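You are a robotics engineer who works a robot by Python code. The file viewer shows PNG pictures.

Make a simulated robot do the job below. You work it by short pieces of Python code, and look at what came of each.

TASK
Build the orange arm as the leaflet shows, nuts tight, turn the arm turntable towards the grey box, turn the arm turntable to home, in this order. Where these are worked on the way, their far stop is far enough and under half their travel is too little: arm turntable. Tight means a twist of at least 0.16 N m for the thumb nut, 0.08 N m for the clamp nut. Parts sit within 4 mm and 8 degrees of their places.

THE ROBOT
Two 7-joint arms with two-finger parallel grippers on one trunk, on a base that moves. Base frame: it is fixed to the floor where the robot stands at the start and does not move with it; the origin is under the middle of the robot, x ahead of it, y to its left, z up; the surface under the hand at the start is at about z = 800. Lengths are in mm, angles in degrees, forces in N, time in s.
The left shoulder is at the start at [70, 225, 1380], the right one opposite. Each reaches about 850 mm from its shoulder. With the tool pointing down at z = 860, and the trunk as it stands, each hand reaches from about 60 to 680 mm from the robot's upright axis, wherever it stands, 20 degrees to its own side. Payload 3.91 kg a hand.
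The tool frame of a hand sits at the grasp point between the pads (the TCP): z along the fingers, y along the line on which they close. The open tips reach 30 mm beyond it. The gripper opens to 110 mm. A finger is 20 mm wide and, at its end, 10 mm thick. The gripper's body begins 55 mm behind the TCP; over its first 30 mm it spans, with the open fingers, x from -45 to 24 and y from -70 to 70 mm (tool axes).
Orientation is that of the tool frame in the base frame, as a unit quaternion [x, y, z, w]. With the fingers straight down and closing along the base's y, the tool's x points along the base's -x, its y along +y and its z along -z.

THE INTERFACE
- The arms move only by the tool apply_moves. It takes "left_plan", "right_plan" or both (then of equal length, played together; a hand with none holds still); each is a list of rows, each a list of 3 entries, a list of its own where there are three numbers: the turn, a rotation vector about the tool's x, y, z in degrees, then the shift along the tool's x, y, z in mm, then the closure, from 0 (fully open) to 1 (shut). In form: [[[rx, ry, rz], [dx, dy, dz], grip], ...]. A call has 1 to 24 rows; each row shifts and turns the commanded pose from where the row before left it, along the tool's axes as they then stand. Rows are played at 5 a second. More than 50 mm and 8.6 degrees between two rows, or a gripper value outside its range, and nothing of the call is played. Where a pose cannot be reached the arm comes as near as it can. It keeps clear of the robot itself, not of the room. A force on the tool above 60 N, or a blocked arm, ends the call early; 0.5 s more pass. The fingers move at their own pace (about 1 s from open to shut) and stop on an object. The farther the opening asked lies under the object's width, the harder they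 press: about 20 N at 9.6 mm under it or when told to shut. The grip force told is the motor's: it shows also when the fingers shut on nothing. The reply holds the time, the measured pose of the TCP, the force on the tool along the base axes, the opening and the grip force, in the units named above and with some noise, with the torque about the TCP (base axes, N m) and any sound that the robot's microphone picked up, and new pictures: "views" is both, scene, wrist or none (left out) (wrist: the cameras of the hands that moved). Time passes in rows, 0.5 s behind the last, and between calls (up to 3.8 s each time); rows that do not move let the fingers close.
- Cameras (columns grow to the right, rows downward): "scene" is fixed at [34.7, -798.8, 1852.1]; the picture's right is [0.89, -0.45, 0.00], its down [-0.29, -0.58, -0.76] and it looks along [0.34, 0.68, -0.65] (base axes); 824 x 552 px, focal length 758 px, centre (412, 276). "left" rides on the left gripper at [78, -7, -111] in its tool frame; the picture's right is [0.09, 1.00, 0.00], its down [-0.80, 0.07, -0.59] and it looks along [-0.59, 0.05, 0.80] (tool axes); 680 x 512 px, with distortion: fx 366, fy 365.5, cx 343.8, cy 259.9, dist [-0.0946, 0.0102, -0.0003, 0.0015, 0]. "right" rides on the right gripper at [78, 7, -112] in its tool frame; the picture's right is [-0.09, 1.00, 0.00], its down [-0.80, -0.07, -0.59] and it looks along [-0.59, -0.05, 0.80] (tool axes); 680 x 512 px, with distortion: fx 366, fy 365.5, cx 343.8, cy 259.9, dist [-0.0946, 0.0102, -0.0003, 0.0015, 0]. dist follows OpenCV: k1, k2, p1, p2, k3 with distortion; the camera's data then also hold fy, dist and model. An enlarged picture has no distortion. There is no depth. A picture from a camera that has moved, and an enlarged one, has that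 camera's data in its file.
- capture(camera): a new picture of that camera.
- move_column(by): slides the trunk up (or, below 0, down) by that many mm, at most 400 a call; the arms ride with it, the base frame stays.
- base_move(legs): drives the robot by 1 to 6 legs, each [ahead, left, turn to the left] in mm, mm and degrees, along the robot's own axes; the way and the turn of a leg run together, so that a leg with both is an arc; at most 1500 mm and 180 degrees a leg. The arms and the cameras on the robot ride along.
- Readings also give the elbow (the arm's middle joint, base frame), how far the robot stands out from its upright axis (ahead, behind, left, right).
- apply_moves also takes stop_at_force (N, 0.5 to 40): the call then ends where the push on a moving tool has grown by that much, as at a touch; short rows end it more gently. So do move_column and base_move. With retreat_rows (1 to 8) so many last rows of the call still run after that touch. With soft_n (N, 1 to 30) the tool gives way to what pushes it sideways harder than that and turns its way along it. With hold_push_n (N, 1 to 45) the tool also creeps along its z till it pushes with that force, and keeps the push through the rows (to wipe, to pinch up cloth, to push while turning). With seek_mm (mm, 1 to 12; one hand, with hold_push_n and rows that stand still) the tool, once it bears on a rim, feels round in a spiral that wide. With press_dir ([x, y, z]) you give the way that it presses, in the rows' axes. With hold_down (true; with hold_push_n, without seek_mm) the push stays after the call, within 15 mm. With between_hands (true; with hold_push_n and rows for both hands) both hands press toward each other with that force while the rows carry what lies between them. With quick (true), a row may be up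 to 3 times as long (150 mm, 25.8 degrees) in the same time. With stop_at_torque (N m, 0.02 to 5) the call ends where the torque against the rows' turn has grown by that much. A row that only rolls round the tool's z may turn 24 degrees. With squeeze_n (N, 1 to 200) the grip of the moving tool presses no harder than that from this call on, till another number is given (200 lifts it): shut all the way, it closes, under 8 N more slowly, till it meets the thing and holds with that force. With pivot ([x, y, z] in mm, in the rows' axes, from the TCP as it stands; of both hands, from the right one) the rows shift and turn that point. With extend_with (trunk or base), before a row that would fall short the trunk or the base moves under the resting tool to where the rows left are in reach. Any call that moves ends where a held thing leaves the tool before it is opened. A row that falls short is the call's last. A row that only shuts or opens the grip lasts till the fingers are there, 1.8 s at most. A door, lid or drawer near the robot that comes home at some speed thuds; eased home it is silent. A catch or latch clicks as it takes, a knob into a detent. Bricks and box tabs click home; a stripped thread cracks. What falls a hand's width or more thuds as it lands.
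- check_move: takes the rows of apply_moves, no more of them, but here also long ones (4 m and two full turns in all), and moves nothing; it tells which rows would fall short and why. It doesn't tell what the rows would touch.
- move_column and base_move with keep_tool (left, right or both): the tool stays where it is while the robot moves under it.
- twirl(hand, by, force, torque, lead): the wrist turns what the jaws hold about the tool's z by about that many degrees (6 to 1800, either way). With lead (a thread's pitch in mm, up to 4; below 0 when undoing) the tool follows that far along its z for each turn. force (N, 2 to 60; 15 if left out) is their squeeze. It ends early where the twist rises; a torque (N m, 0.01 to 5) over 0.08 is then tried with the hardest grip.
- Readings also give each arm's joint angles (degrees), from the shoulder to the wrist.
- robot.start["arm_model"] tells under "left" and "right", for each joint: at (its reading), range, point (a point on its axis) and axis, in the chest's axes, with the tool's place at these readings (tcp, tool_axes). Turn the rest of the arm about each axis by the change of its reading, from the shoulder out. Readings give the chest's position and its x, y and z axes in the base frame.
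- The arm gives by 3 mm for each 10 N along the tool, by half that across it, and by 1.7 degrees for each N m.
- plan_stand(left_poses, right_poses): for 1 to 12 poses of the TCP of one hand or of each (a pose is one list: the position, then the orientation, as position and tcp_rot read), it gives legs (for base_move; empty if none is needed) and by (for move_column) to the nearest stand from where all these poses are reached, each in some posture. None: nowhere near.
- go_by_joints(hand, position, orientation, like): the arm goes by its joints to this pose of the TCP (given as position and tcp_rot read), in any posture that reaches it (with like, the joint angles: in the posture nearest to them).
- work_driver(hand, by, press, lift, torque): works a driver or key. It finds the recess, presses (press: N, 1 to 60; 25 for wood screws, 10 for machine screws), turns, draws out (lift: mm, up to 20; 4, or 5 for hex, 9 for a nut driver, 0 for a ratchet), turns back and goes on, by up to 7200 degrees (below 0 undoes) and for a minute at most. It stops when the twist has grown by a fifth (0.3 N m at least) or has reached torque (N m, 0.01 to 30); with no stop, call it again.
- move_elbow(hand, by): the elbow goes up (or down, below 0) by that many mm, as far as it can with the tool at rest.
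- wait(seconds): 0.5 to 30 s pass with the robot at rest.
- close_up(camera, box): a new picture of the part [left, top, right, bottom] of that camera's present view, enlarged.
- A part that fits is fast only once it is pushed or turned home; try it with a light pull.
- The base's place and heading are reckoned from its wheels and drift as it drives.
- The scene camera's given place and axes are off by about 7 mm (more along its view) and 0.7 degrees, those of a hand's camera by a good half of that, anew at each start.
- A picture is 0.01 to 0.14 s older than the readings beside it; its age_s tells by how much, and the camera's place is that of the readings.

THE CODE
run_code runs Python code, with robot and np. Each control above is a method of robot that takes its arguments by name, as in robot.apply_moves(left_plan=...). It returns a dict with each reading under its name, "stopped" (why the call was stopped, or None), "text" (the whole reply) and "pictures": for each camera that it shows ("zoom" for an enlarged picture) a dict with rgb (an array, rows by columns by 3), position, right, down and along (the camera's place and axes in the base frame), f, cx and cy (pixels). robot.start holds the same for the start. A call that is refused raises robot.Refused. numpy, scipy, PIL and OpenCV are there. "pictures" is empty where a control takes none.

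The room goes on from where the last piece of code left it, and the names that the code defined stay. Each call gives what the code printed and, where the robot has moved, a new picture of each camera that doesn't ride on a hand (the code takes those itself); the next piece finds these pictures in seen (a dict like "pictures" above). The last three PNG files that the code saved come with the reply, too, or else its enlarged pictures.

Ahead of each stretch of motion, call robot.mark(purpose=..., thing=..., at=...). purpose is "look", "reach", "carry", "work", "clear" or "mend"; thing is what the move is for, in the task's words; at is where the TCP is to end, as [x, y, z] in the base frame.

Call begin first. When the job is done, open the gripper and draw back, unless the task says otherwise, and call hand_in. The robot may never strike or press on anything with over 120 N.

Request:
begin()

```text
The code runs in /workdir/runs/start0.
time_s: 0.0
left_position: [358.2, 498.9, 1107.0]
left_tcp_rot: [-0.001, 1.0, 0.0, -0.001]
left_contact_force: [-0.8, -0.7, 0.4]
left_moment: [0.01, -0.03, 0.02]
left_width: 109.9
left_gripper_force: 0.0
left_joint angles: [7.5, 105.5, -21.7, 106.8, -72.2, 10.6, 104.6]
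left_elbow: [77.8, 516.3, 1453.9]
right_position: [482.9, 90.8, 1208.0]
right_tcp_rot: [0.0, 1.0, 0.0, 0.0]
right_contact_force: [0.0, 0.0, 0.0]
right_moment: [-0.03, 0.01, 0.0]
right_width: 110.2
right_gripper_force: 0.1
right_joint angles: [133.3, -12.5, -129.4, 81.2, -44.9, 48.3, -171.3]
right_elbow: [291.2, -145.2, 1567.7]
trunk travel left (down, up): [-875.0, 65.0]
robot x, y, heading: [-3.3, -4.4, 0.1]
stands out: [528.0, 265.0, 586.0, 287.0]
chest position: [4.2, 4.7, 1379.6]
chest axes: [[1.0, 0.0, -0.0034], [0.0, 1.0, -0.0028], [0.0034, 0.0028, 1.0]]
at 0 s; pictures: scene
```

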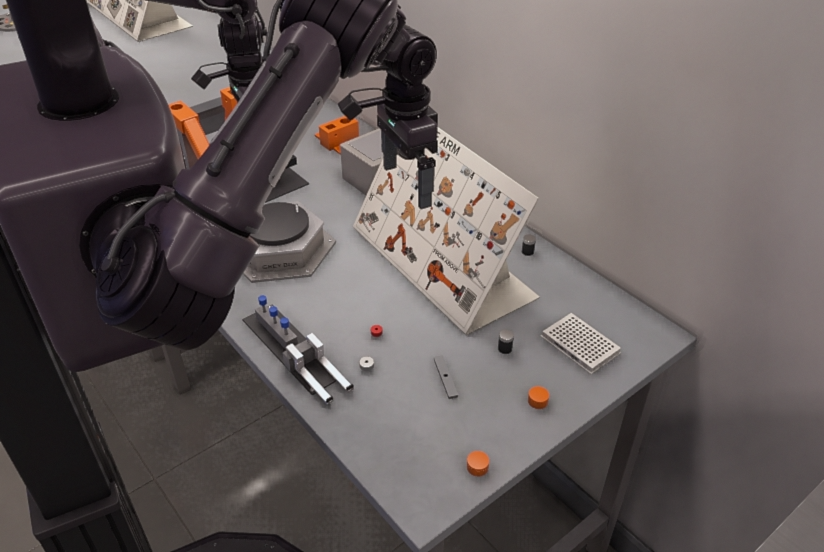

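```python
from PIL import Image
import json
def save(p,name):
    Image.fromarray(np.asarray(p['rgb']).astype(np.uint8)).save(name)
print(robot.start.keys())
print(robot.start['arm_model'])
l=robot.capture(camera='left'); r=robot.capture(camera='right')
print(l['text']); 
for k,v in l['pictures']['left'].items():
    if k!='rgb': print(k,v)
save(l['pictures']['left'],'l.png'); save(r['pictures']['right'],'r.png')
z=robot.close_up(camera='scene',box=[340,120,560,340]); save(z['pictures']['zoom'],'z.png')
```

```text
dict_keys(['stopped', 'text', 'time_s', 'left_position', 'left_tcp_rot', 'left_contact_force', 'left_moment', 'left_width', 'left_gripper_force', 'left_joint angles', 'left_elbow', 'right_position', 'right_tcp_rot', 'right_contact_force', 'right_moment', 'right_width', 'right_gripper_force', 'right_joint angles', 'right_elbow', 'trunk travel left (down, up)', 'robot x, y, heading', 'stands out', 'chest position', 'chest axes', 'pictures', 'arm_model'])
{'left': {'at': [7.48, 105.48, -21.65, 106.79, -72.24, 10.65, 104.59], 'range': [[-66.0, 170.0], [-23.0, 147.0], [-147.0, 147.0], [2.0, 144.0], [-84.0, 84.0], [-115.0, 115.0], [-172.0, 172.0]], 'point': [[65.3, 151.2, 0.8], [65.3, 221.2, 1.0], [62.1, 307.8, 25.1], [73.9, 512.1, 76.6], [346.1, 478.8, -3.8], [350.0, 492.5, -77.4], [350.2, 492.8, -132.4]], 'axis': [[0.0, -1.0, -0.0028], [0.991, -0.0004, 0.1336], [0.0357, -0.963, -0.2672], [-0.246, 0.2507, -0.9363], [-0.2457, -0.9506, -0.1899], [-0.968, 0.251, -0.0042], [-0.0054, -0.0041, 1.0]], 'slides': [False, False, False, False, False, False, False], 'tcp': [351.0, 493.3, -267.4], 'tool_axes': [[-1.0, -0.0009, -0.0054], [-0.001, 1.0, 0.0041], [0.0054, 0.0041, -1.0]]}, 'right': {'at': [133.25, -12.53, -129.41, 81.23, -44.87, 48.33, -171.31], 'range': [[-66.0, 170.0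], [-23.0, 147.0], [-147.0, 147.0], [2.0, 144.0], [-84.0, 84.0], [-115.0, 115.0], [-172.0, 172.0]], 'point': [[65.3, -158.8, 0.0], [65.3, -228.8, -0.2], [129.1, -209.5, 60.3], [284.2, -149.2, 189.9], [416.7, 75.0, 72.4], [472.4, 83.8, 22.9], [472.7, 84.0, -32.1]], 'axis': [[0.0, -1.0, -0.0028], [0.6877, 0.002, -0.726], [0.7087, 0.2152, 0.6719], [-0.6314, 0.6184, 0.4679], [0.6524, 0.0975, 0.7516], [-0.1517, 0.9884, 0.0035], [0.0063, 0.0045, -1.0]], 'slides': [False, False, False, False, False, False, False], 'tcp': [473.6, 84.6, -167.1], 'tool_axes': [[-1.0, -0.0006, -0.0063], [-0.0006, 1.0, 0.0045], [0.0063, 0.0045, -1.0]]}}
taken
position [ 280.2  493.6 1218.4]
right [-0.0895  0.9959 -0.0017]
down [0.8015 0.0732 0.5936]
along [ 0.5913  0.0518 -0.8048]
f 366.0
cx 343.8
cy 259.9
fy 365.5
dist [-0.0946  0.0102 -0.0003  0.0015  0.    ]
model radial
age_s 0.048
at 0 s; pictures: l.png, r.png, z.png
```

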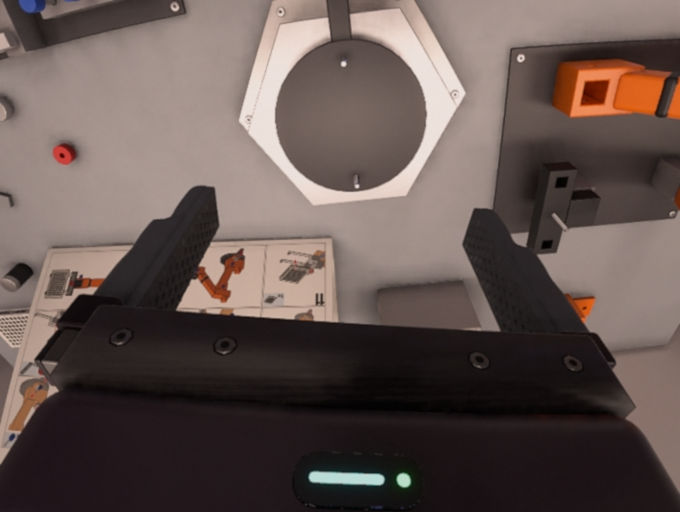

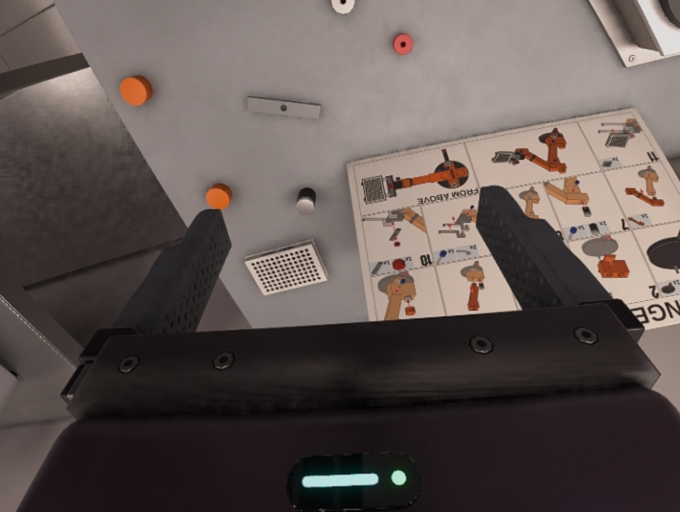

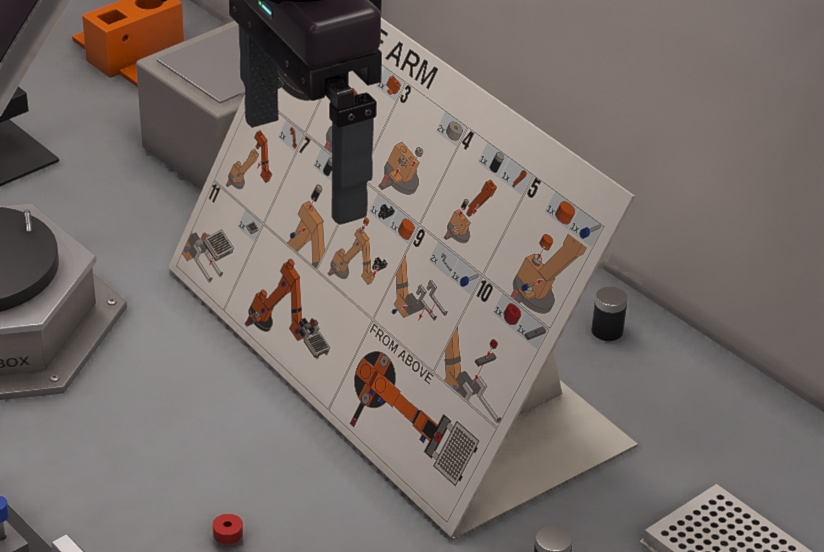

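```python
def zoom(cam,box,name=None,rot=0):
    z=robot.close_up(camera=cam,box=box)['pictures']['zoom']
    if name:
        im=Image.fromarray(np.asarray(z['rgb']).astype(np.uint8))
        if rot: im=im.rotate(rot,expand=True)
        im.save(name)
    return z
zoom('right',[350,210,500,325],'a.png',180)
zoom('right',[500,180,680,320],'b.png',180)
zoom('right',[490,100,670,230],'c.png',180)
```

```text
at 0 s; pictures: a.png, b.png, c.png
```

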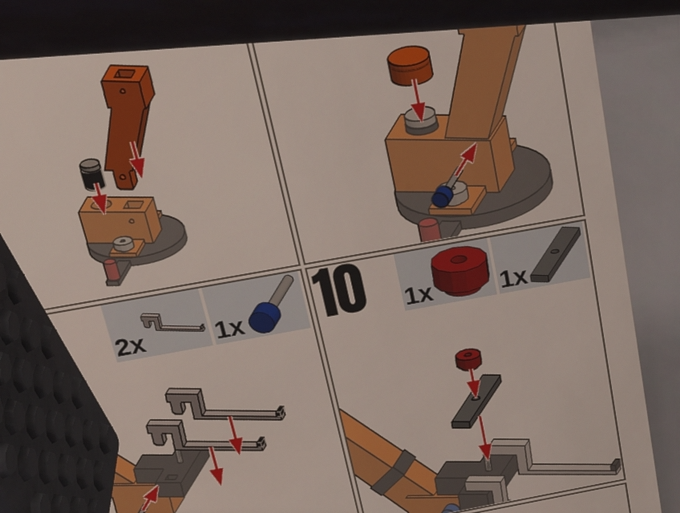

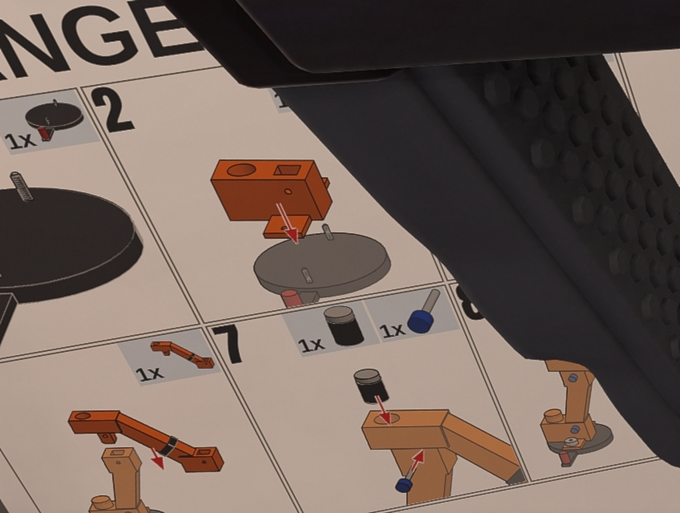

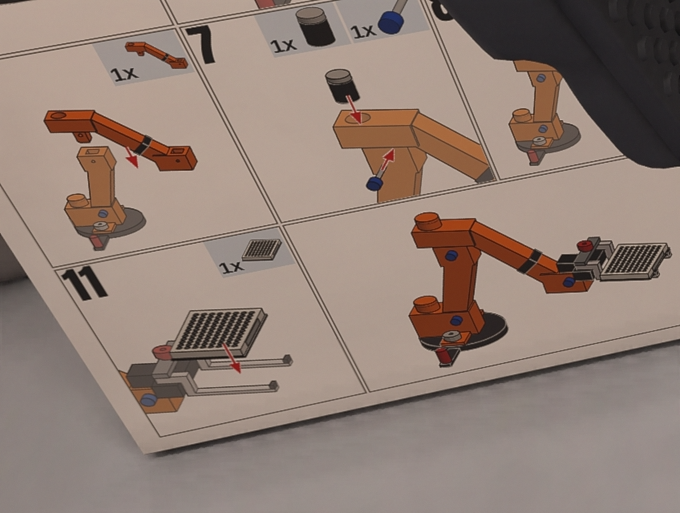

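```python
zoom('right',[350,140,480,240],'a.png',180)
zoom('right',[460,115,580,205],'b.png',180)
zoom('right',[355,195,485,290],'c.png',180)
```

```text
at 0 s; pictures: a.png, b.png, c.png
```

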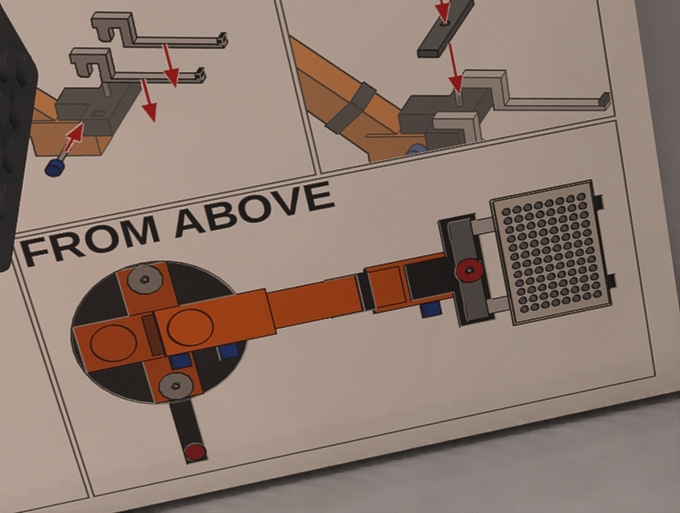

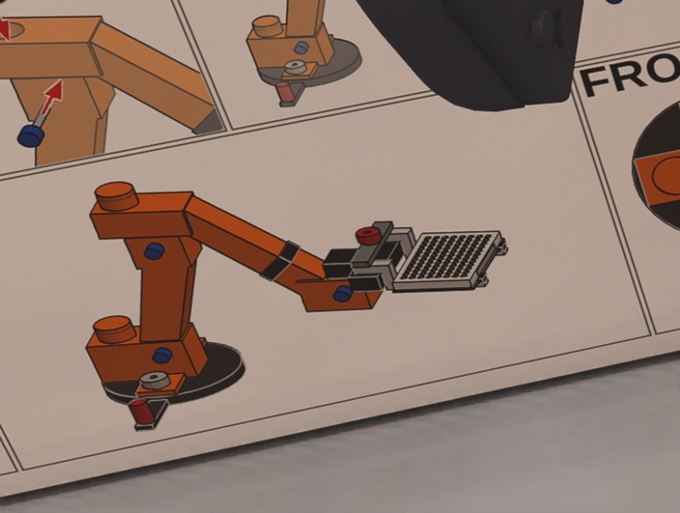

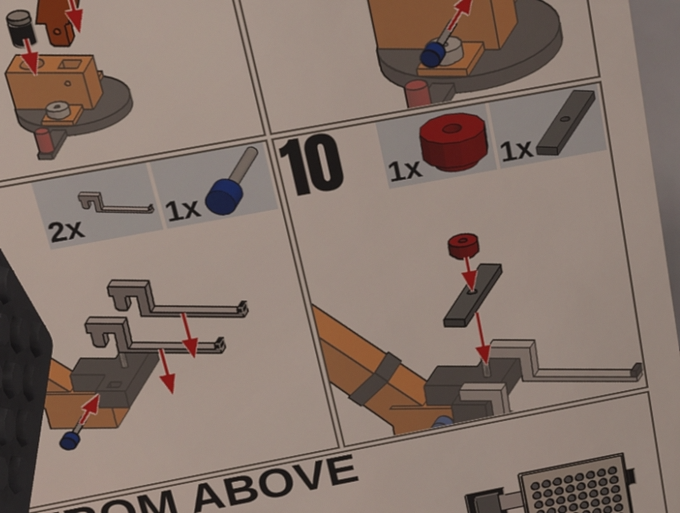

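```python
zoom('scene',[415,135,540,235],'a.png')
zoom('scene',[395,185,520,285],'b.png')
zoom('scene',[345,160,450,250],'c.png')
```

```text
at 0 s; pictures: a.png, b.png, c.png
```

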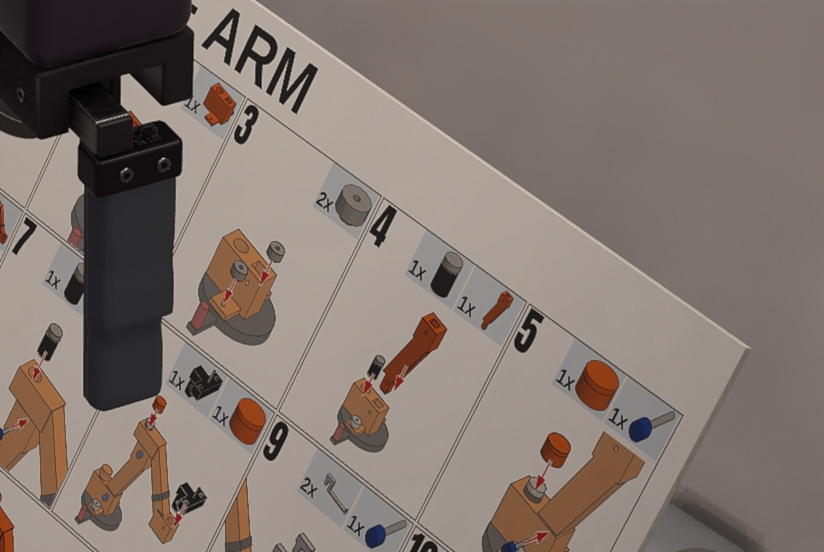

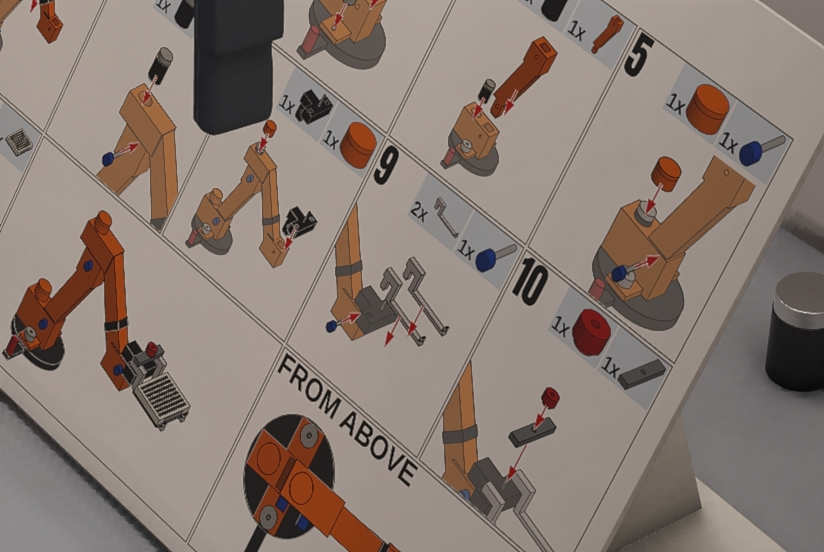

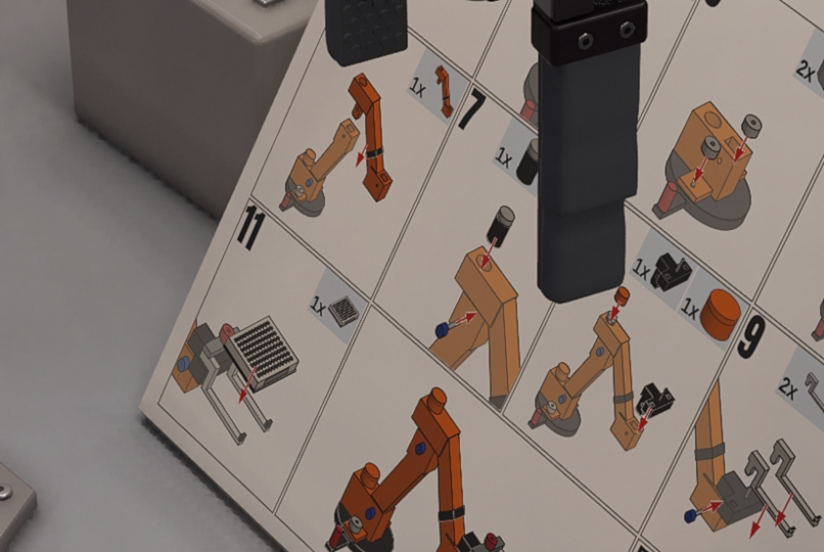

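```python
zoom('scene',[230,280,410,410],'a.png')
zoom('scene',[150,60,390,220],'b.png')
zoom('scene',[210,180,360,290],'c.png')
```

```text
at 0 s; pictures: a.png, b.png, c.png
```

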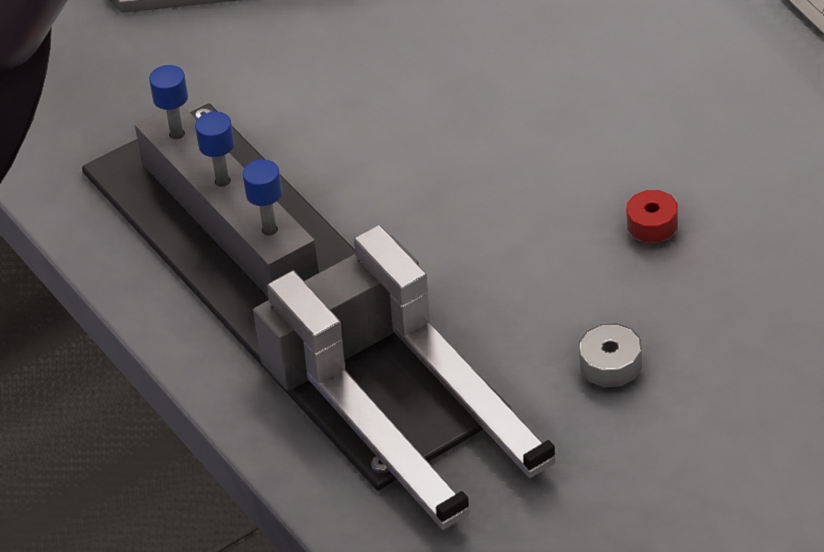

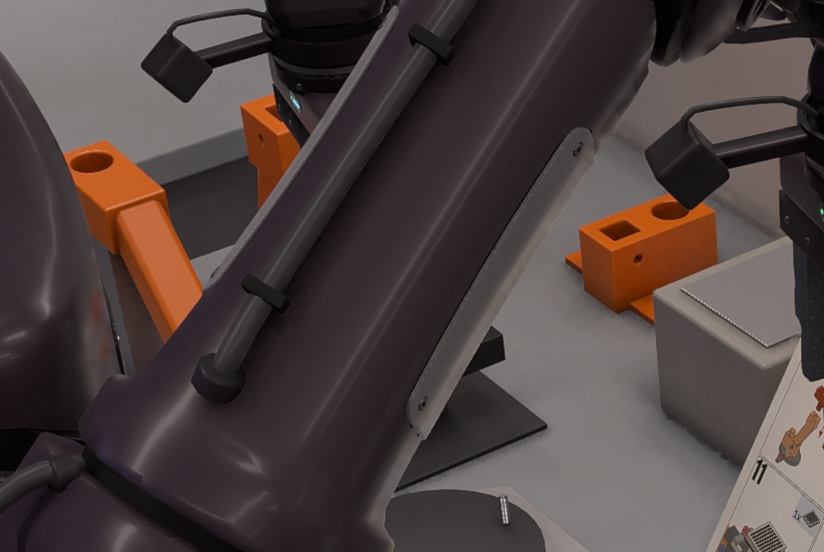

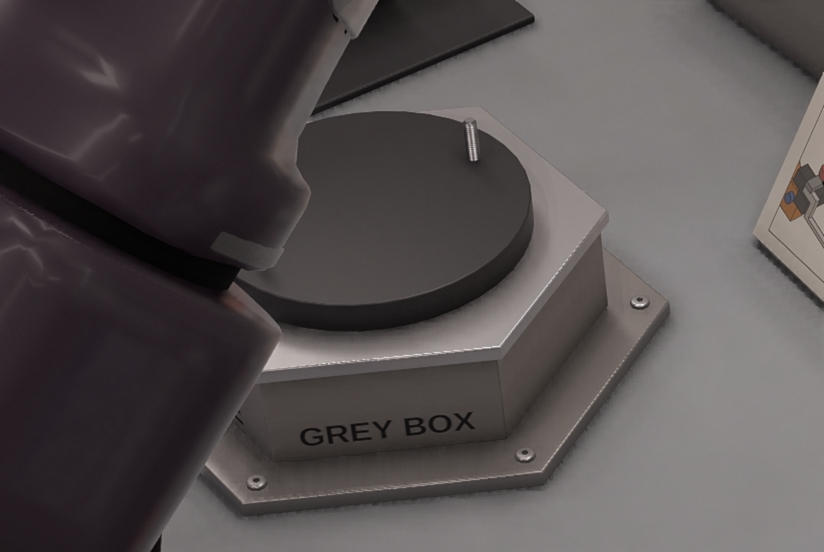

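```python
zoom('left',[220,0,480,210],'a.png',180)
zoom('left',[480,20,680,270],'b.png',180)
zoom('left',[0,0,220,190],'c.png',180)
```

```text
at 0 s; pictures: a.png, b.png, c.png
```

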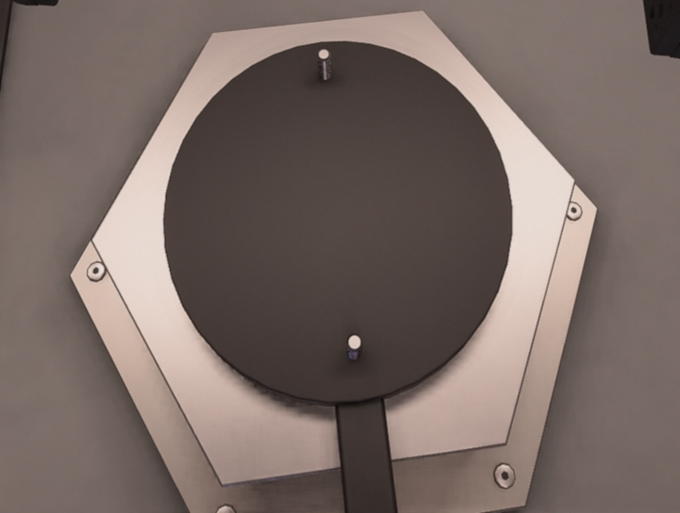

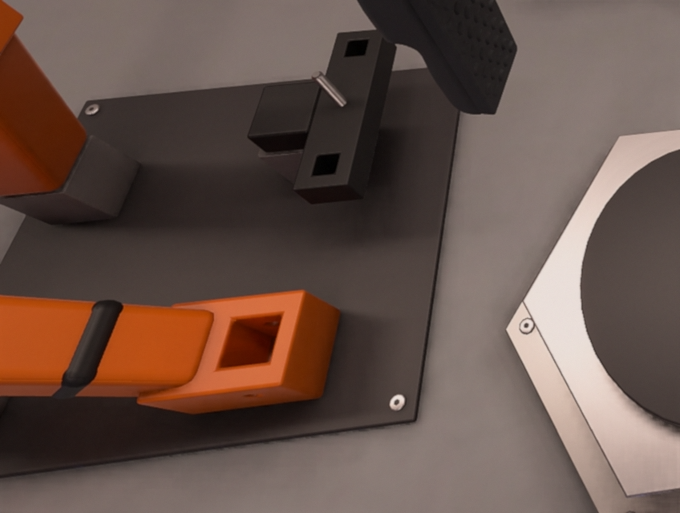

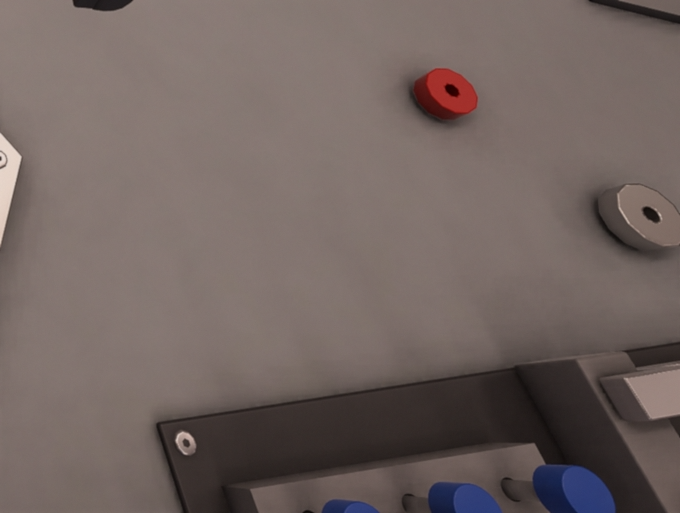

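```python
import cv2
from scipy.spatial.transform import Rotation as Rot
np.set_printoptions(precision=1,suppress=True,linewidth=160)
def camR(p): 
    return np.array([p['right'],p['down'],p['along']],float).T
def ray(p,u,v):
    fx=p['f']; fy=p.get('fy',fx) or fx
    d=p.get('dist',None)
    if d is not None and np.any(np.asarray(d)!=0):
        K=np.array([[fx,0,p['cx']],[0,fy,p['cy']],[0,0,1.]])
        x,y=cv2.undistortPointsIter(np.array([[[u,v]]],float),K,np.asarray(d,float),None,None,(3,50,1e-9))[0,0]
    else:
        x,y=(u-p['cx'])/fx,(v-p['cy'])/fy
    r=camR(p)@np.array([x,y,1.]); return np.array(p['position'],float), r/np.linalg.norm(r)
def onz(p,u,v,z):
    o,r=ray(p,u,v); return o+r*(z-o[2])/r[2]
def onplane(p,u,v,P,n):
    o,r=ray(p,u,v); n=np.asarray(n,float); return o+r*((np.asarray(P)-o)@n)/(r@n)
def proj(p,P):
    P=np.atleast_2d(np.asarray(P,float))
    c=(P-np.array(p['position']))@np.linalg.inv(camR(p)).T
    x,y=c[:,0]/c[:,2],c[:,1]/c[:,2]
    d=p.get('dist',None)
    if d is not None:
        k1,k2,p1,p2,k3=d; r2=x*x+y*y; f=1+k1*r2+k2*r2*r2+k3*r2**3
        x,y=x*f+2*p1*x*y+p2*(r2+2*x*x), y*f+p1*(r2+2*y*y)+2*p2*x*y
    fx=p['f']; fy=p.get('fy',fx) or fx
    return np.stack([x*fx+p['cx'],y*fy+p['cy']],1).squeeze()
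def tri(*obs):
    A=np.zeros((3,3)); b=np.zeros(3); rs=[]
    for p,u,v in obs:
        o,r=ray(p,u,v); M=np.eye(3)-np.outer(r,r); A+=M; b+=M@o; rs.append((o,M))
    X=np.linalg.solve(A,b)
    return X,[round(float(np.linalg.norm(M@(X-o))),1) for o,M in rs]
S0=robot.start['pictures']['scene']; L0=l['pictures']['left']; R0=r['pictures']['right']
print({k:v for k,v in S0.items() if k!='rgb'})
for n,(u,v) in dict(corner_r=(697,339),corner_near=(418,549),edge=(222,328),far=(540,232),greynut=(366,364),red=(376,331),bar=(446,377),cap1=(538,400),cap2=(477,465),mot1=(505,348),mot2=(528,250),plate=(581,345),block=(338,140),boxc=(343,178),leafl=(353,231),leafr=(466,334),leafb=(539,296),rack1=(243,318),rack2=(313,395)).items():
    print(n,onz(S0,u,v,800))
print('red',tri((S0,376.5,328),(L0,63,153),(R0,403,44)))
print('stud',tri((S0,296,201.5),(L0,356.5,186)))
```

```text
{'position': array([  34.7, -798.8, 1852.1]), 'right': array([ 0.9, -0.5,  0. ]), 'down': array([-0.3, -0.6, -0.8]), 'along': array([ 0.3,  0.7, -0.7]), 'f': 758.3, 'cx': 412.0, 'cy': 276.0, 'age_s': 0.023}
corner_r [ 991.4 -127.6  800. ]
corner_near [ 309.3 -274.7  800. ]
edge [179.3 316.2 800. ]
far [911.8 292.8 800. ]
greynut [392.8 101.5 800. ]
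red [446.  172.2 800. ]
bar [510.9   5.9 800. ]
cap1 [ 631.3 -115.8  800. ]
cap2 [ 464.1 -185.6  800. ]
mot1 [646.9  19.5 800. ]
mot2 [851.3 250.3 800. ]
plate [781.3 -39.5 800. ]
block [657.  873.5 800. ]
boxc [597.8 698.5 800. ]
leafl [533.7 487.8 800. ]
leafr [599.1  85.7 800. ]
leafb [788.  113.4 800. ]
rack1 [224.6 325.  800. ]
rack2 [277.1  75.9 800. ]
red (array([449.8, 167.2, 811.6]), [4.3, 0.3, 4.1])
stud (array([421.5, 517.8, 901.6]), [4.0, 4.0])
at 0 s; pictures: none, as the robot has not moved
```

```python
zoom('scene',[0,0,300,200],'a.png')
zoom('left',[340,240,680,440],'b.png',180)
zoom('scene',[420,200,720,500],'c.png')
```

```text
at 0 s; pictures: a.png, b.png, c.png
```

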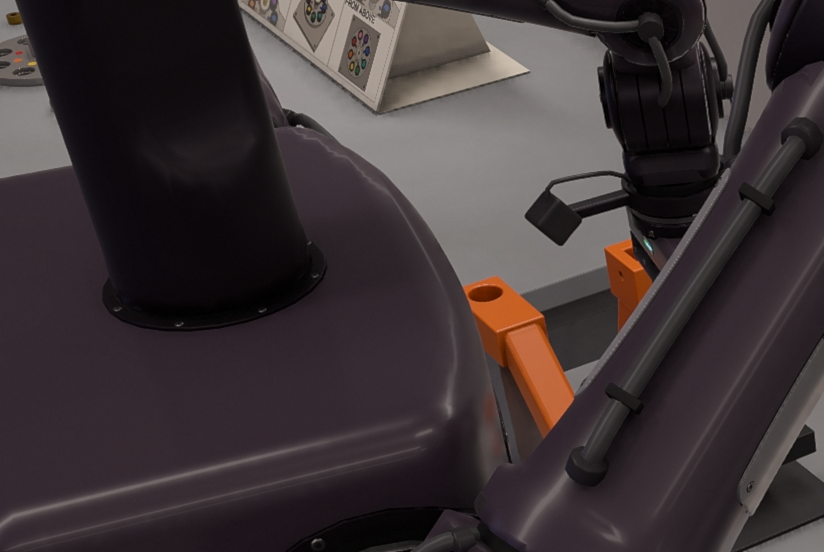

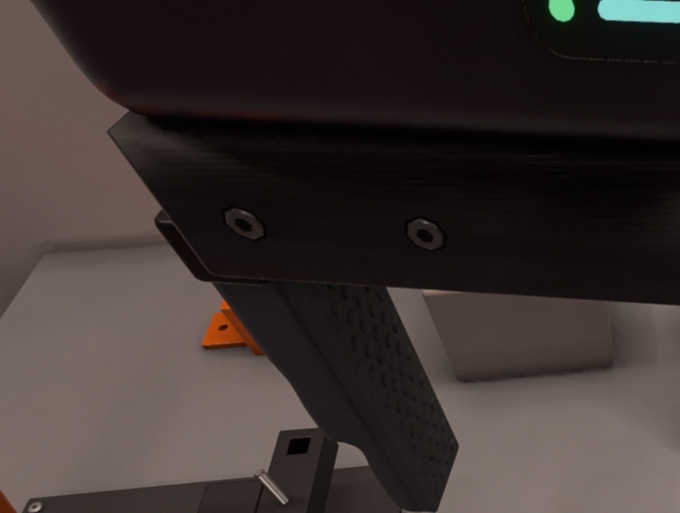

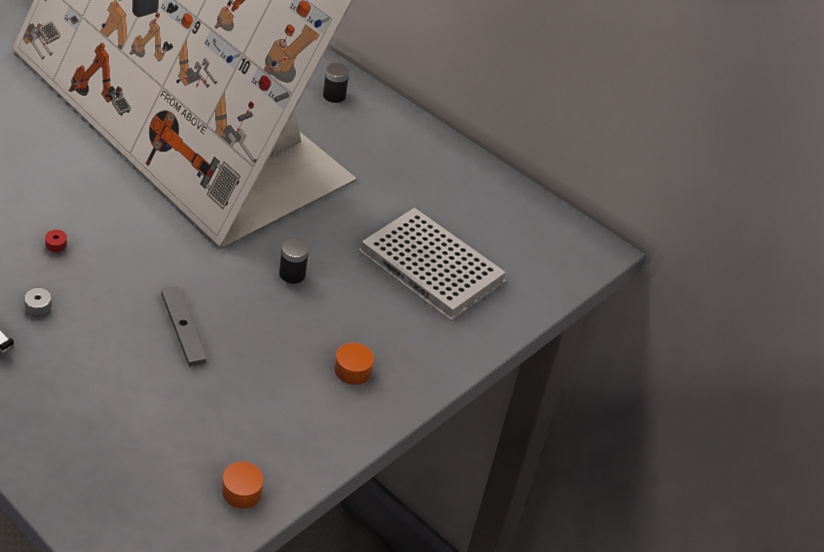

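```python
zb=zoom('scene',[300,100,400,167],'a.png')
zs=zoom('scene',[230,185,350,290],'b.png')
zl=zoom('left',[545,275,625,335],'c.png')
print({k:v for k,v in zb.items() if k!='rgb'})
print({k:v for k,v in zl.items() if k!='rgb'})
```

```text
{'position': array([  34.7, -798.8, 1852.1]), 'right': array([ 0.9, -0.5,  0. ]), 'down': array([-0.3, -0.6, -0.8]), 'along': array([ 0.3,  0.7, -0.7]), 'f': 6247.5, 'cx': 922.8, 'cy': 1450.0, 'age_s': 0.023}
{'position': array([ 280.2,  493.6, 1218.4]), 'right': array([-0.1,  1. , -0. ]), 'down': array([0.8, 0.1, 0.6]), 'along': array([ 0.6,  0.1, -0.8]), 'f': 2704.4, 'cx': -1527.6, 'cy': -97.0, 'age_s': 0.048}
at 0 s; pictures: a.png, b.png, c.png
```

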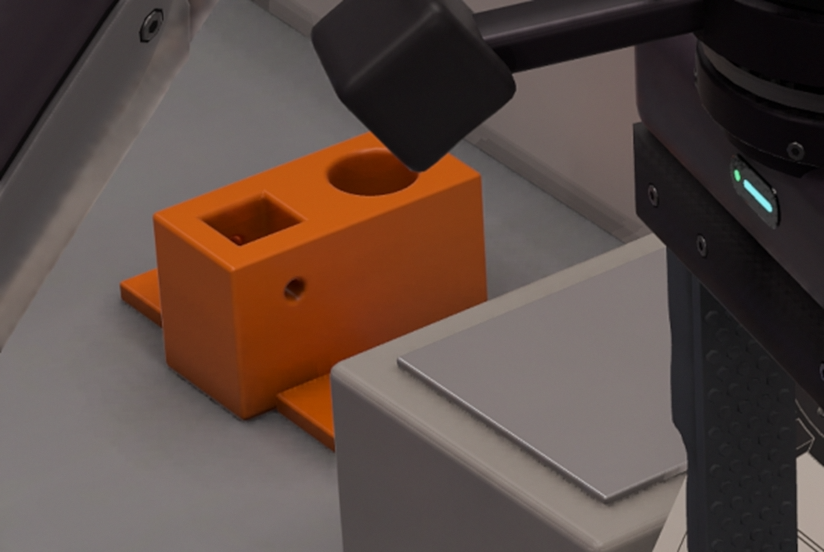

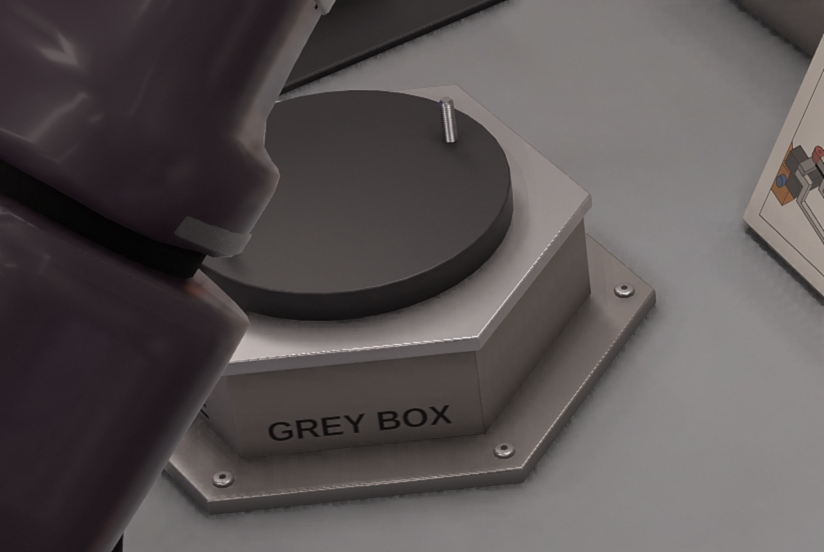

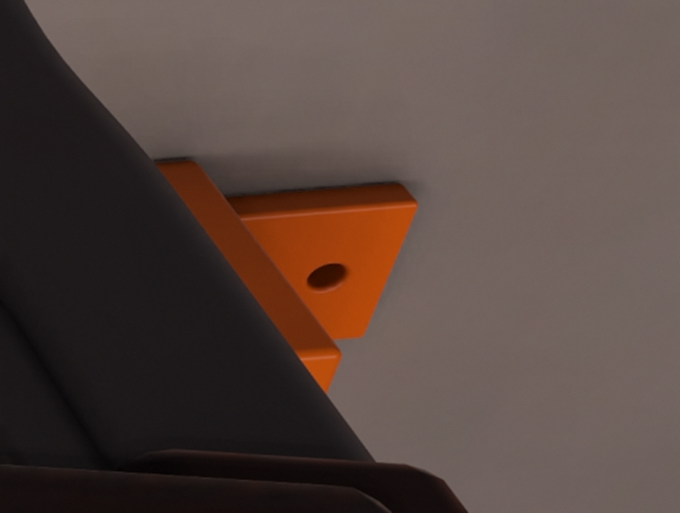

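```python
def height(p,top,bot):
    # z such that top pixel ray passes above bot point
    o,r=ray(p,*top); t=((bot-o)[:2]@r[:2])/(r[:2]@r[:2]); return o+t*r
b1=onz(zb,245,419,800); b2=onz(zb,166,364,800); print(b1,b2,height(zb,(235,268),b1),height(zb,(153,215),b2))
h=height(zb,(235,268),b1)[2]
for n,uv in dict(a=(235,268),b=(153,215),c=(482,177),sq1=(198,218),sq2=(266,193),sq3=(307,222),sq4=(240,247),rnd=(374,171)).items(): print(n,onz(zb,*uv,h))
print('L',onz(zl,193,159,800),onz(zl,402,182,800),onz(zl,327,276,806),height(zl,(340,352),onz(zl,193,159,800)))
print('flange corner S',onz(zb,121,299,800))
# grey box
g=onz(S0,343,178,800); print('box',g,height(zb,(333,372),g))
print('boxL',onz(L0,377,290,800),onz(L0,463,282,800))
# leaflet
lb=onz(S0,466,334,800); la=onz(S0,353,231,800); d=(la-lb)/np.linalg.norm(la-lb)
print('leaflet top', onplane(S0,538,198,lb,d), np.degrees(np.arctan2(d[1],d[0])))
print('leaflet L', onz(L0,333,237,800), onz(L0,48,247,800), onz(R0,635,108,800), onz(R0,347,162,800))
# turntable
for uv in [(276,115),(426,115),(343,40),(356,190)]: print(onz(L0,*uv,878))
print(onz(L0,343.5,63,900),onz(L0,356.5,186,900))
for uv in [(511,48),(493,232),(675,40),(676,218)]: print(onz(L0,*uv,804))
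```

```text
[616.6 832.4 800. ] [606.5 875.  800. ] [617.3 832.1 854.5] [606.6 874.9 854.2]
a [617.3 832.1 854.5]
b [606.4 874.3 854.5]
c [709.1 849.5 854.5]
sq1 [618.5 866.2 854.5]
sq2 [643.6 871.1 854.5]
sq3 [648.3 848.3 854.5]
sq4 [623.5 843.4 854.5]
rnd [679.8 868.6 854.5]
L [620.8 880.  800. ] [623.  926.1 800. ] [645.  917.8 806. ] [620.8 880.  854.8]
flange corner S [608.3 919.6 800. ]
box [597.8 698.5 800. ] [597.2 698.8 894.3]
boxL [639.5 575.7 800. ] [612.5 702.3 800. ]
leaflet top [ 749.8  110.2 1059. ] 99.23557831611159
leaflet L [550.4 502.4 800. ] [603.9  80.1 800. ] [552.  502.9 800. ] [606.1  83.7 800. ]
[372.9 439.5 878. ]
[360.7 575.  878. ]
[306.9 494.6 878. ]
[441.2 519.9 878. ]
[321.6 496.4 900. ] [426.6 518.2 900. ]
[300.9 665.9 804. ]
[519.7 716.5 804. ]
[264.8 842.4 804. ]
[470.1 975.7 804. ]
at 0 s; pictures: none, as the robot has not moved
```

```python
for y in (800,850,900,950): print(y,onplane(S0,228,92,[0,y,0],[0,1,0]),onplane(S0,178,106,[0,y,0],[0,1,0]))
for uv in [(80,368),(182,345),(175,160),(0,195)]: print('chest',onplane(S0,*uv,[0,-160,0],[0,1,0]))
print('leg',onz(S0,183,390,0),onz(S0,250,535,200), onz(S0,590,545,0))
print('rack',onz(L0,658,190,804),onz(L0,645,187,804))
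def Rdown(yaw):  # tool down; yaw = heading of -tool x (0 = default)
    return Rot.from_euler('z',yaw,degrees=True)*Rot.from_quat([0,1,0,0])
def pose(P,R): return list(map(float,P))+list(map(float,R.as_quat()))
import inspect
print([m for m in dir(robot) if not m.startswith('_')])
try:
    a=robot.plan_stand(left_poses=[pose([660,862,850],Rdown(11)),pose([374,507,930],Rdown(101))]); print(a['text'])
except Exception as e: print(e)
```

```text
800 [ 372.7  800.  1040. ] [ 257.1  800.  1032.6]
850 [ 383.2  850.  1014.6] [ 264.1  850.  1007. ]
900 [393.8 900.  989.2] [271.1 900.  981.4]
950 [404.4 950.  963.8] [278.  950.  955.8]
chest [ -33.6 -160.  1257.8]
chest [  71.2 -160.  1243.5]
chest [ 110.2 -160.  1472.3]
chest [ -38.5 -160.  1479.4]
leg [ 99.8 946.7   0. ] [124.3 237.1 200. ] [929.9 -71.2   0. ]
rack [433.3 921.2 804. ] [431.6 899.6 804. ]
['Refused', 'start']
legs: [[150.0, 450.0, 0.0]]
by: -100.0
at 0 s; pictures: scene
```

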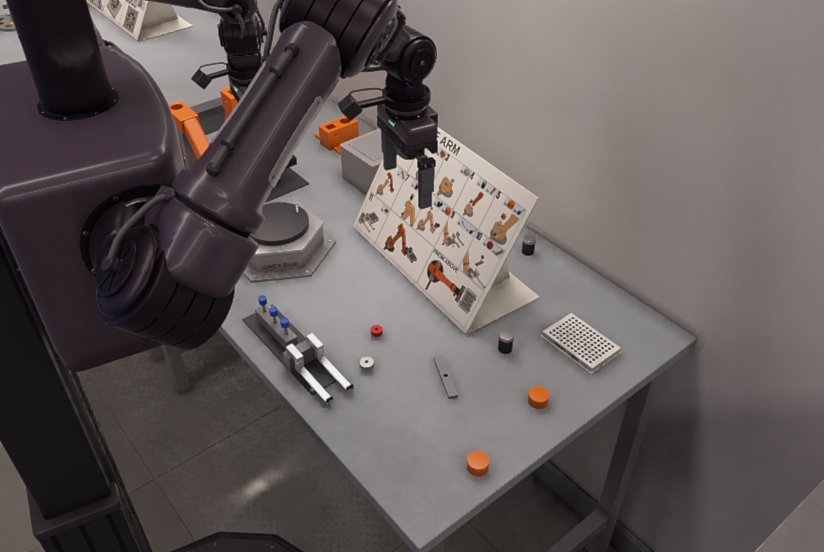

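```python
from scipy.optimize import least_squares
from scipy.spatial.transform import Slerp
AM=robot.start['arm_model']
def fk(hand,q):
    m=AM[hand]; R=np.eye(3); t=np.zeros(3); pts=[]
    for i in range(7):
        p=np.array(m['point'][i]); a=np.array(m['axis'][i]); a=a/np.linalg.norm(a)
        pts.append(R@p+t)
        Ri=Rot.from_rotvec(a*np.radians(q[i]-m['at'][i])).as_matrix()
        t=t+R@(p-Ri@p); R=R@Ri
    return R@np.array(m['tcp'])+t, R@np.array(m['tool_axes']).T, np.array(pts)
def chest(x,y,h,dz): return np.array([x,y,1379.6+dz])+Rot.from_euler('z',h,degrees=True).apply([7.5,9.1,0]), Rot.from_euler('z',h,degrees=True).as_matrix()
def ik(hand,P,R,ch,q0=None,n=8,seed=0):
    c,C=ch; Pl=C.T@(np.asarray(P,float)-c); Rl=C.T@R.as_matrix()
    rg=np.array(AM[hand]['range']); lo,hi=rg[:,0]+1,rg[:,1]-1; mid=(lo+hi)/2; hw=(hi-lo)/2
    rng=np.random.default_rng(seed); out=[]
    def res(q,qq):
        p,r,_=fk(hand,q)
        return np.r_[p-Pl,200*Rot.from_matrix(r@Rl.T).as_rotvec(), (0.3*((q-mid)/hw)**3 if qq is None else 0.003*(q-qq))]
    for k in range(n if q0 is None else 1):
        s=np.clip(q0,lo+.01,hi-.01) if q0 is not None else mid+hw*rng.uniform(-.7,.7,7)
        so=least_squares(res,s,bounds=(lo,hi),args=(None if q0 is None else np.array(q0),),max_nfev=60)
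        e=np.linalg.norm(res(so.x,None)[:6]); mar=np.min(np.minimum(so.x-lo,hi-so.x))
        out.append((round(e,0),-mar,so.x))
    out.sort(key=lambda o:(o[0],o[1])); e,m,q=out[0]
    return e,-m,q,(fk(hand,q)[2]@C.T+c)
TH=12.0; U=np.array([np.cos(np.radians(TH)),np.sin(np.radians(TH)),0]); V=np.array([-U[1],U[0],0]); Z=np.array([0,0,1.])
def T(u,v,z): return u*U+v*V+z*Z
def uv(P): P=np.asarray(P,float); return np.stack([P@U,P@V,P@Z],-1)
def Rt(yaw,tilt=0,side=0): # tool down, yaw; tilt>0 about tool y
    return Rdown(yaw)*Rot.from_euler('y',tilt,degrees=True)*Rot.from_euler('x',side,degrees=True)
print(onz(S0,90,530,300),onz(S0,250,535,300), uv([374,507,878]))
print(Rt(0,30).as_matrix())
tests=[('left','block',[662,862,845],Rt(11)),('left','blockset',[372,517,925],Rt(102)),
('right','nut',[396,98,830],Rt(12)),('right','stud1',[322,496,920],Rt(12)),('right','stud2',[427,518,920],Rt(12)),
('right','mot1',[647,20,840],Rt(12)),('right','cap1',[631,-116,835],Rt(12)),('right','cap2',[464,-186,835],Rt(12)),('right','plate',[781,-40,835],Rt(12)),('right','mot2',[851,250,845],Rt(12)),
('left','upper',[420,900,970],Rt(102)),('left','top',[374,507,1130],Rt(102)),('right','top',[374,537,1130],Rt(12)),('right','pin',[330,480,918],Rt(192,-45)),('right','pinup',[330,480,1050],Rt(192,-45))]
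for st in [(150,340,-150),(100,340,-150)]:
    p=T(st[0],st[1],0); ch=chest(p[0],p[1],TH,st[2]); print(st)
    for h,n,P,R in tests:
        e,m,q,pts=ik(h,P,R,ch,n=4); print('  ',h,n,e,round(m),q.round(),uv(pts[3]).round())
```

```text
[-199.5  349.   300. ] [118.9 174.4 300. ] [471.2 418.2 878. ]
[[-0.9  0.  -0.5]
 [ 0.   1.   0. ]
 [ 0.5  0.  -0.9]]
(150, 340, -150)
   left block 12.0 0 [  81.   12. -146.   15.  -52.   50.  116.] [ 512.  623. 1169.]
   left blockset 26.0 0 [ -13.    7.  -29.  135.    0. -114.  120.] [172. 599. 936.]
   right nut 0.0 11 [  8.  91. -43. 132. -61. -22. 125.] [ 238. -180. 1224.]
   right stud1 0.0 12 [ 113.  -10. -114.  115.  -55.   10. -147.] [ 494.  188. 1340.]
   right stud2 0.0 7 [ 114.   -7. -121.  100.  -53.   18. -164.] [ 498.  173. 1339.]
   right mot1 0.0 14 [  84.   64. -106.   75.  -69.    3.  102.] [ 371. -140. 1208.]
   right cap1 0.0 20 [  90.   69. -121.   61.  -63.   15.   85.] [ 347. -154. 1220.]
   right cap2 0.0 29 [ 41. 101. -79.  87. -54.  10.  80.] [ 199. -178. 1261.]
   right plate 13.0 0 [  77.   29. -146.   11.  -48.   53.  102.] [ 480.  -16. 1155.]
   right mot2 22.0 4 [ 69.   4.   1.   7.  -0. -72.  -5.] [ 510.   97. 1143.]
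   left upper 0.0 16 [120.  -6. 125.  99.  54.  25. -92.] [ 488.  557. 1372.]
   left top 7.0 0 [-51. 146.  88. 130. -82.  37. -82.] [ 426.  721. 1393.]
   right top 0.0 17 [ 145.   -4. -107.  104.  -52.   48. -154.] [ 396.  158. 1472.]
   right pin 69.0 0 [  82.  -17. -146.   53.   83.  108.  122.] [ 502.  217. 1174.]
   right pinup 58.0 0 [  98.   -6. -126.   75.   83.  114.  138.] [ 518.  168. 1262.]
(100, 340, -150)
   left block 26.0 4 [ 69.  11.   4.   7.   0. -72. -13.] [ 455.  629. 1144.]
   left blockset 29.0 0 [  -6.    2.  -25.  127.    0. -114.  115.] [162. 576. 930.]
   right nut 0.0 14 [-51. 115.  10. 126. -45. -10. 135.] [ 286. -150. 1296.]
   right stud1 0.0 15 [ 113.   -7. -117.  109.  -55.   13. -156.] [ 448.  175. 1337.]
   right stud2 0.0 1 [ 114.   -9. -126.   91.  -50.   23. -170.] [ 446.  181. 1339.]
   right mot1 0.0 18 [  89.   52. -117.   60.  -65.   13.  101.] [ 371. -105. 1216.]
   right cap1 0.0 15 [  81.   57. -110.   41.  -68.   17.   78.] [ 349. -120. 1194.]
   right cap2 0.0 31 [-34. 114. -26.  85. -28.  24. 102.] [ 253. -157. 1314.]
   right plate 40.0 0 [  77.   27. -146.    9.  -40.   51.  108.] [ 433.   -8. 1151.]
   right mot2 59.0 4 [ 70.   4.   1.   7.  -0. -66.  -4.] [ 461.   99. 1145.]
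   left upper 0.0 19 [116.  -3. 126.  87.  57.  28. -84.] [ 447.  569. 1354.]
   left top 14.0 0 [-54. 146.  84. 121. -83.  33. -91.] [ 383.  721. 1384.]
   right top 0.0 9 [ 143.   -6. -113.   96.  -53.   50. -162.] [ 355.  169. 1463.]
   right pin 0.0 15 [ 104.   -7. -129.   82.  -48.   64.    4.] [ 463.  174. 1288.]
   right pinup 30.0 0 [ 111.  -11. -146.   71.   83.   94.  119.] [ 450.  190. 1322.]
at 0 s; pictures: none, as the robot has not moved
```

```python
ST=dict(robot.start); LOG=[]
def upd(r,show=True):
    global ST
    ST.update({k:v for k,v in r.items() if k not in('pictures','text')}); LOG.append(r['text'])
    if show: print(r['text'])
    return r
def cur(h): return np.array(ST[h+'_position'],float), Rot.from_quat(ST[h+'_tcp_rot'])
def curch(): return np.array(ST['chest position'],float), np.array(ST['chest axes'],float).T
PICS={}
def snap(cam,key=None,name=None,rot=0):
    r=robot.capture(camera=cam); p=r['pictures'][cam]
    if key: PICS[key]=p
    if name:
        im=Image.fromarray(np.asarray(p['rgb']).astype(np.uint8))
        if rot: im=im.rotate(rot,expand=True)
        im.save(name)
    return p
PICS.update(S0=S0,L0=L0,R0=R0)
print(robot.capture(camera='left').keys())
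robot.mark(purpose='reach',thing='orange base block',at=[660,862,845])
upd(robot.base_move(legs=[[133,400,11.9]]))
snap('left','L1','a.png'); snap('right','R1','b.png');
```

```text
dict_keys(['stopped', 'text', 'taken', 'pictures'])
time_s: 3.2
left_position: [337.8, 968.3, 1107.8]
left_tcp_rot: [-0.102, 0.995, 0.0, -0.001]
left_contact_force: [-0.1, 0.0, 0.1]
left_moment: [0.01, -0.04, -0.01]
left_width: 109.9
left_gripper_force: 0.1
left_joint angles: [7.3, 105.4, -21.3, 106.8, -72.5, 10.6, 104.6]
left_elbow: [62.4, 932.2, 1455.5]
right_position: [540.3, 593.7, 1209.1]
right_tcp_rot: [-0.102, 0.995, 0.0, 0.0]
right_contact_force: [-0.1, -0.4, -0.2]
right_moment: [0.04, 0.0, -0.01]
right_width: 110.2
right_gripper_force: 0.1
right_joint angles: [133.4, -12.4, -129.4, 81.4, -44.9, 48.4, -171.3]
right_elbow: [402.1, 327.7, 1571.6]
trunk travel left (down, up): [-875.0, 65.0]
robot x, y, heading: [83.6, 410.9, 12.1]
stands out: [528.0, 265.0, 583.0, 289.0]
chest position: [91.1, 412.0, 1379.4]
chest axes: [[0.9793, 0.2024, -0.0031], [-0.2024, 0.9793, -0.0008], [0.0028, 0.0015, 1.0]]
at 3 s; pictures: scene, a.png, b.png
```

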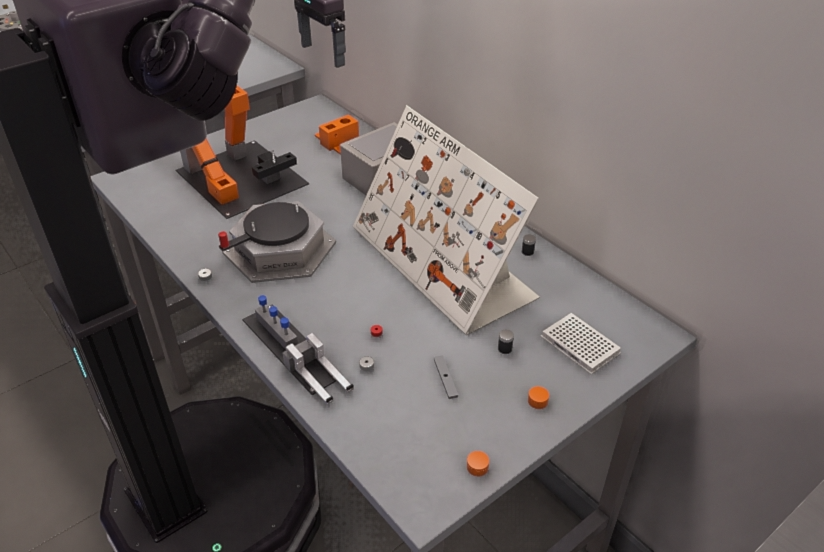

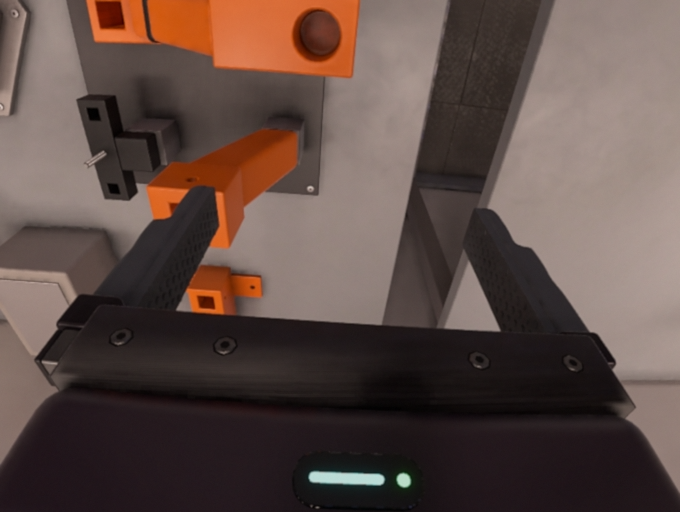

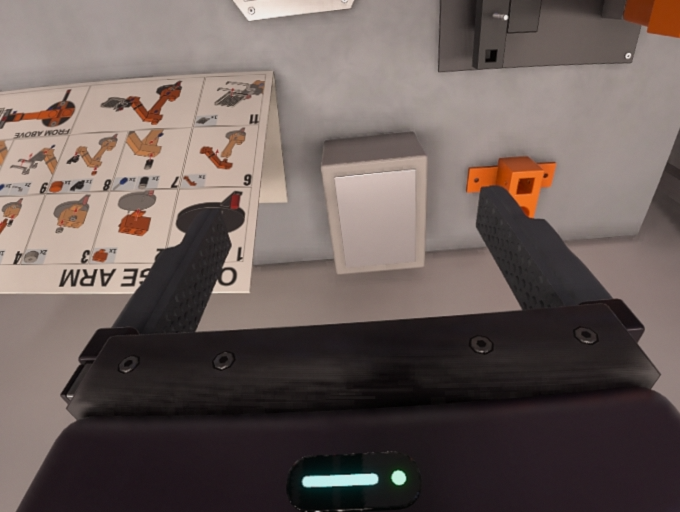

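```python
PICS['S1']=seen['scene'] if 'seen' in globals() else None
PICS['Srack']=zoom('scene',[160,80,370,222],'a.png')
PICS['Sturn']=zoom('scene',[190,190,340,290],'b.png')
PICS['Sleaf']=zoom('scene',[345,95,545,340],'c.png')
```

```text
at 3 s; pictures: a.png, b.png, c.png
```

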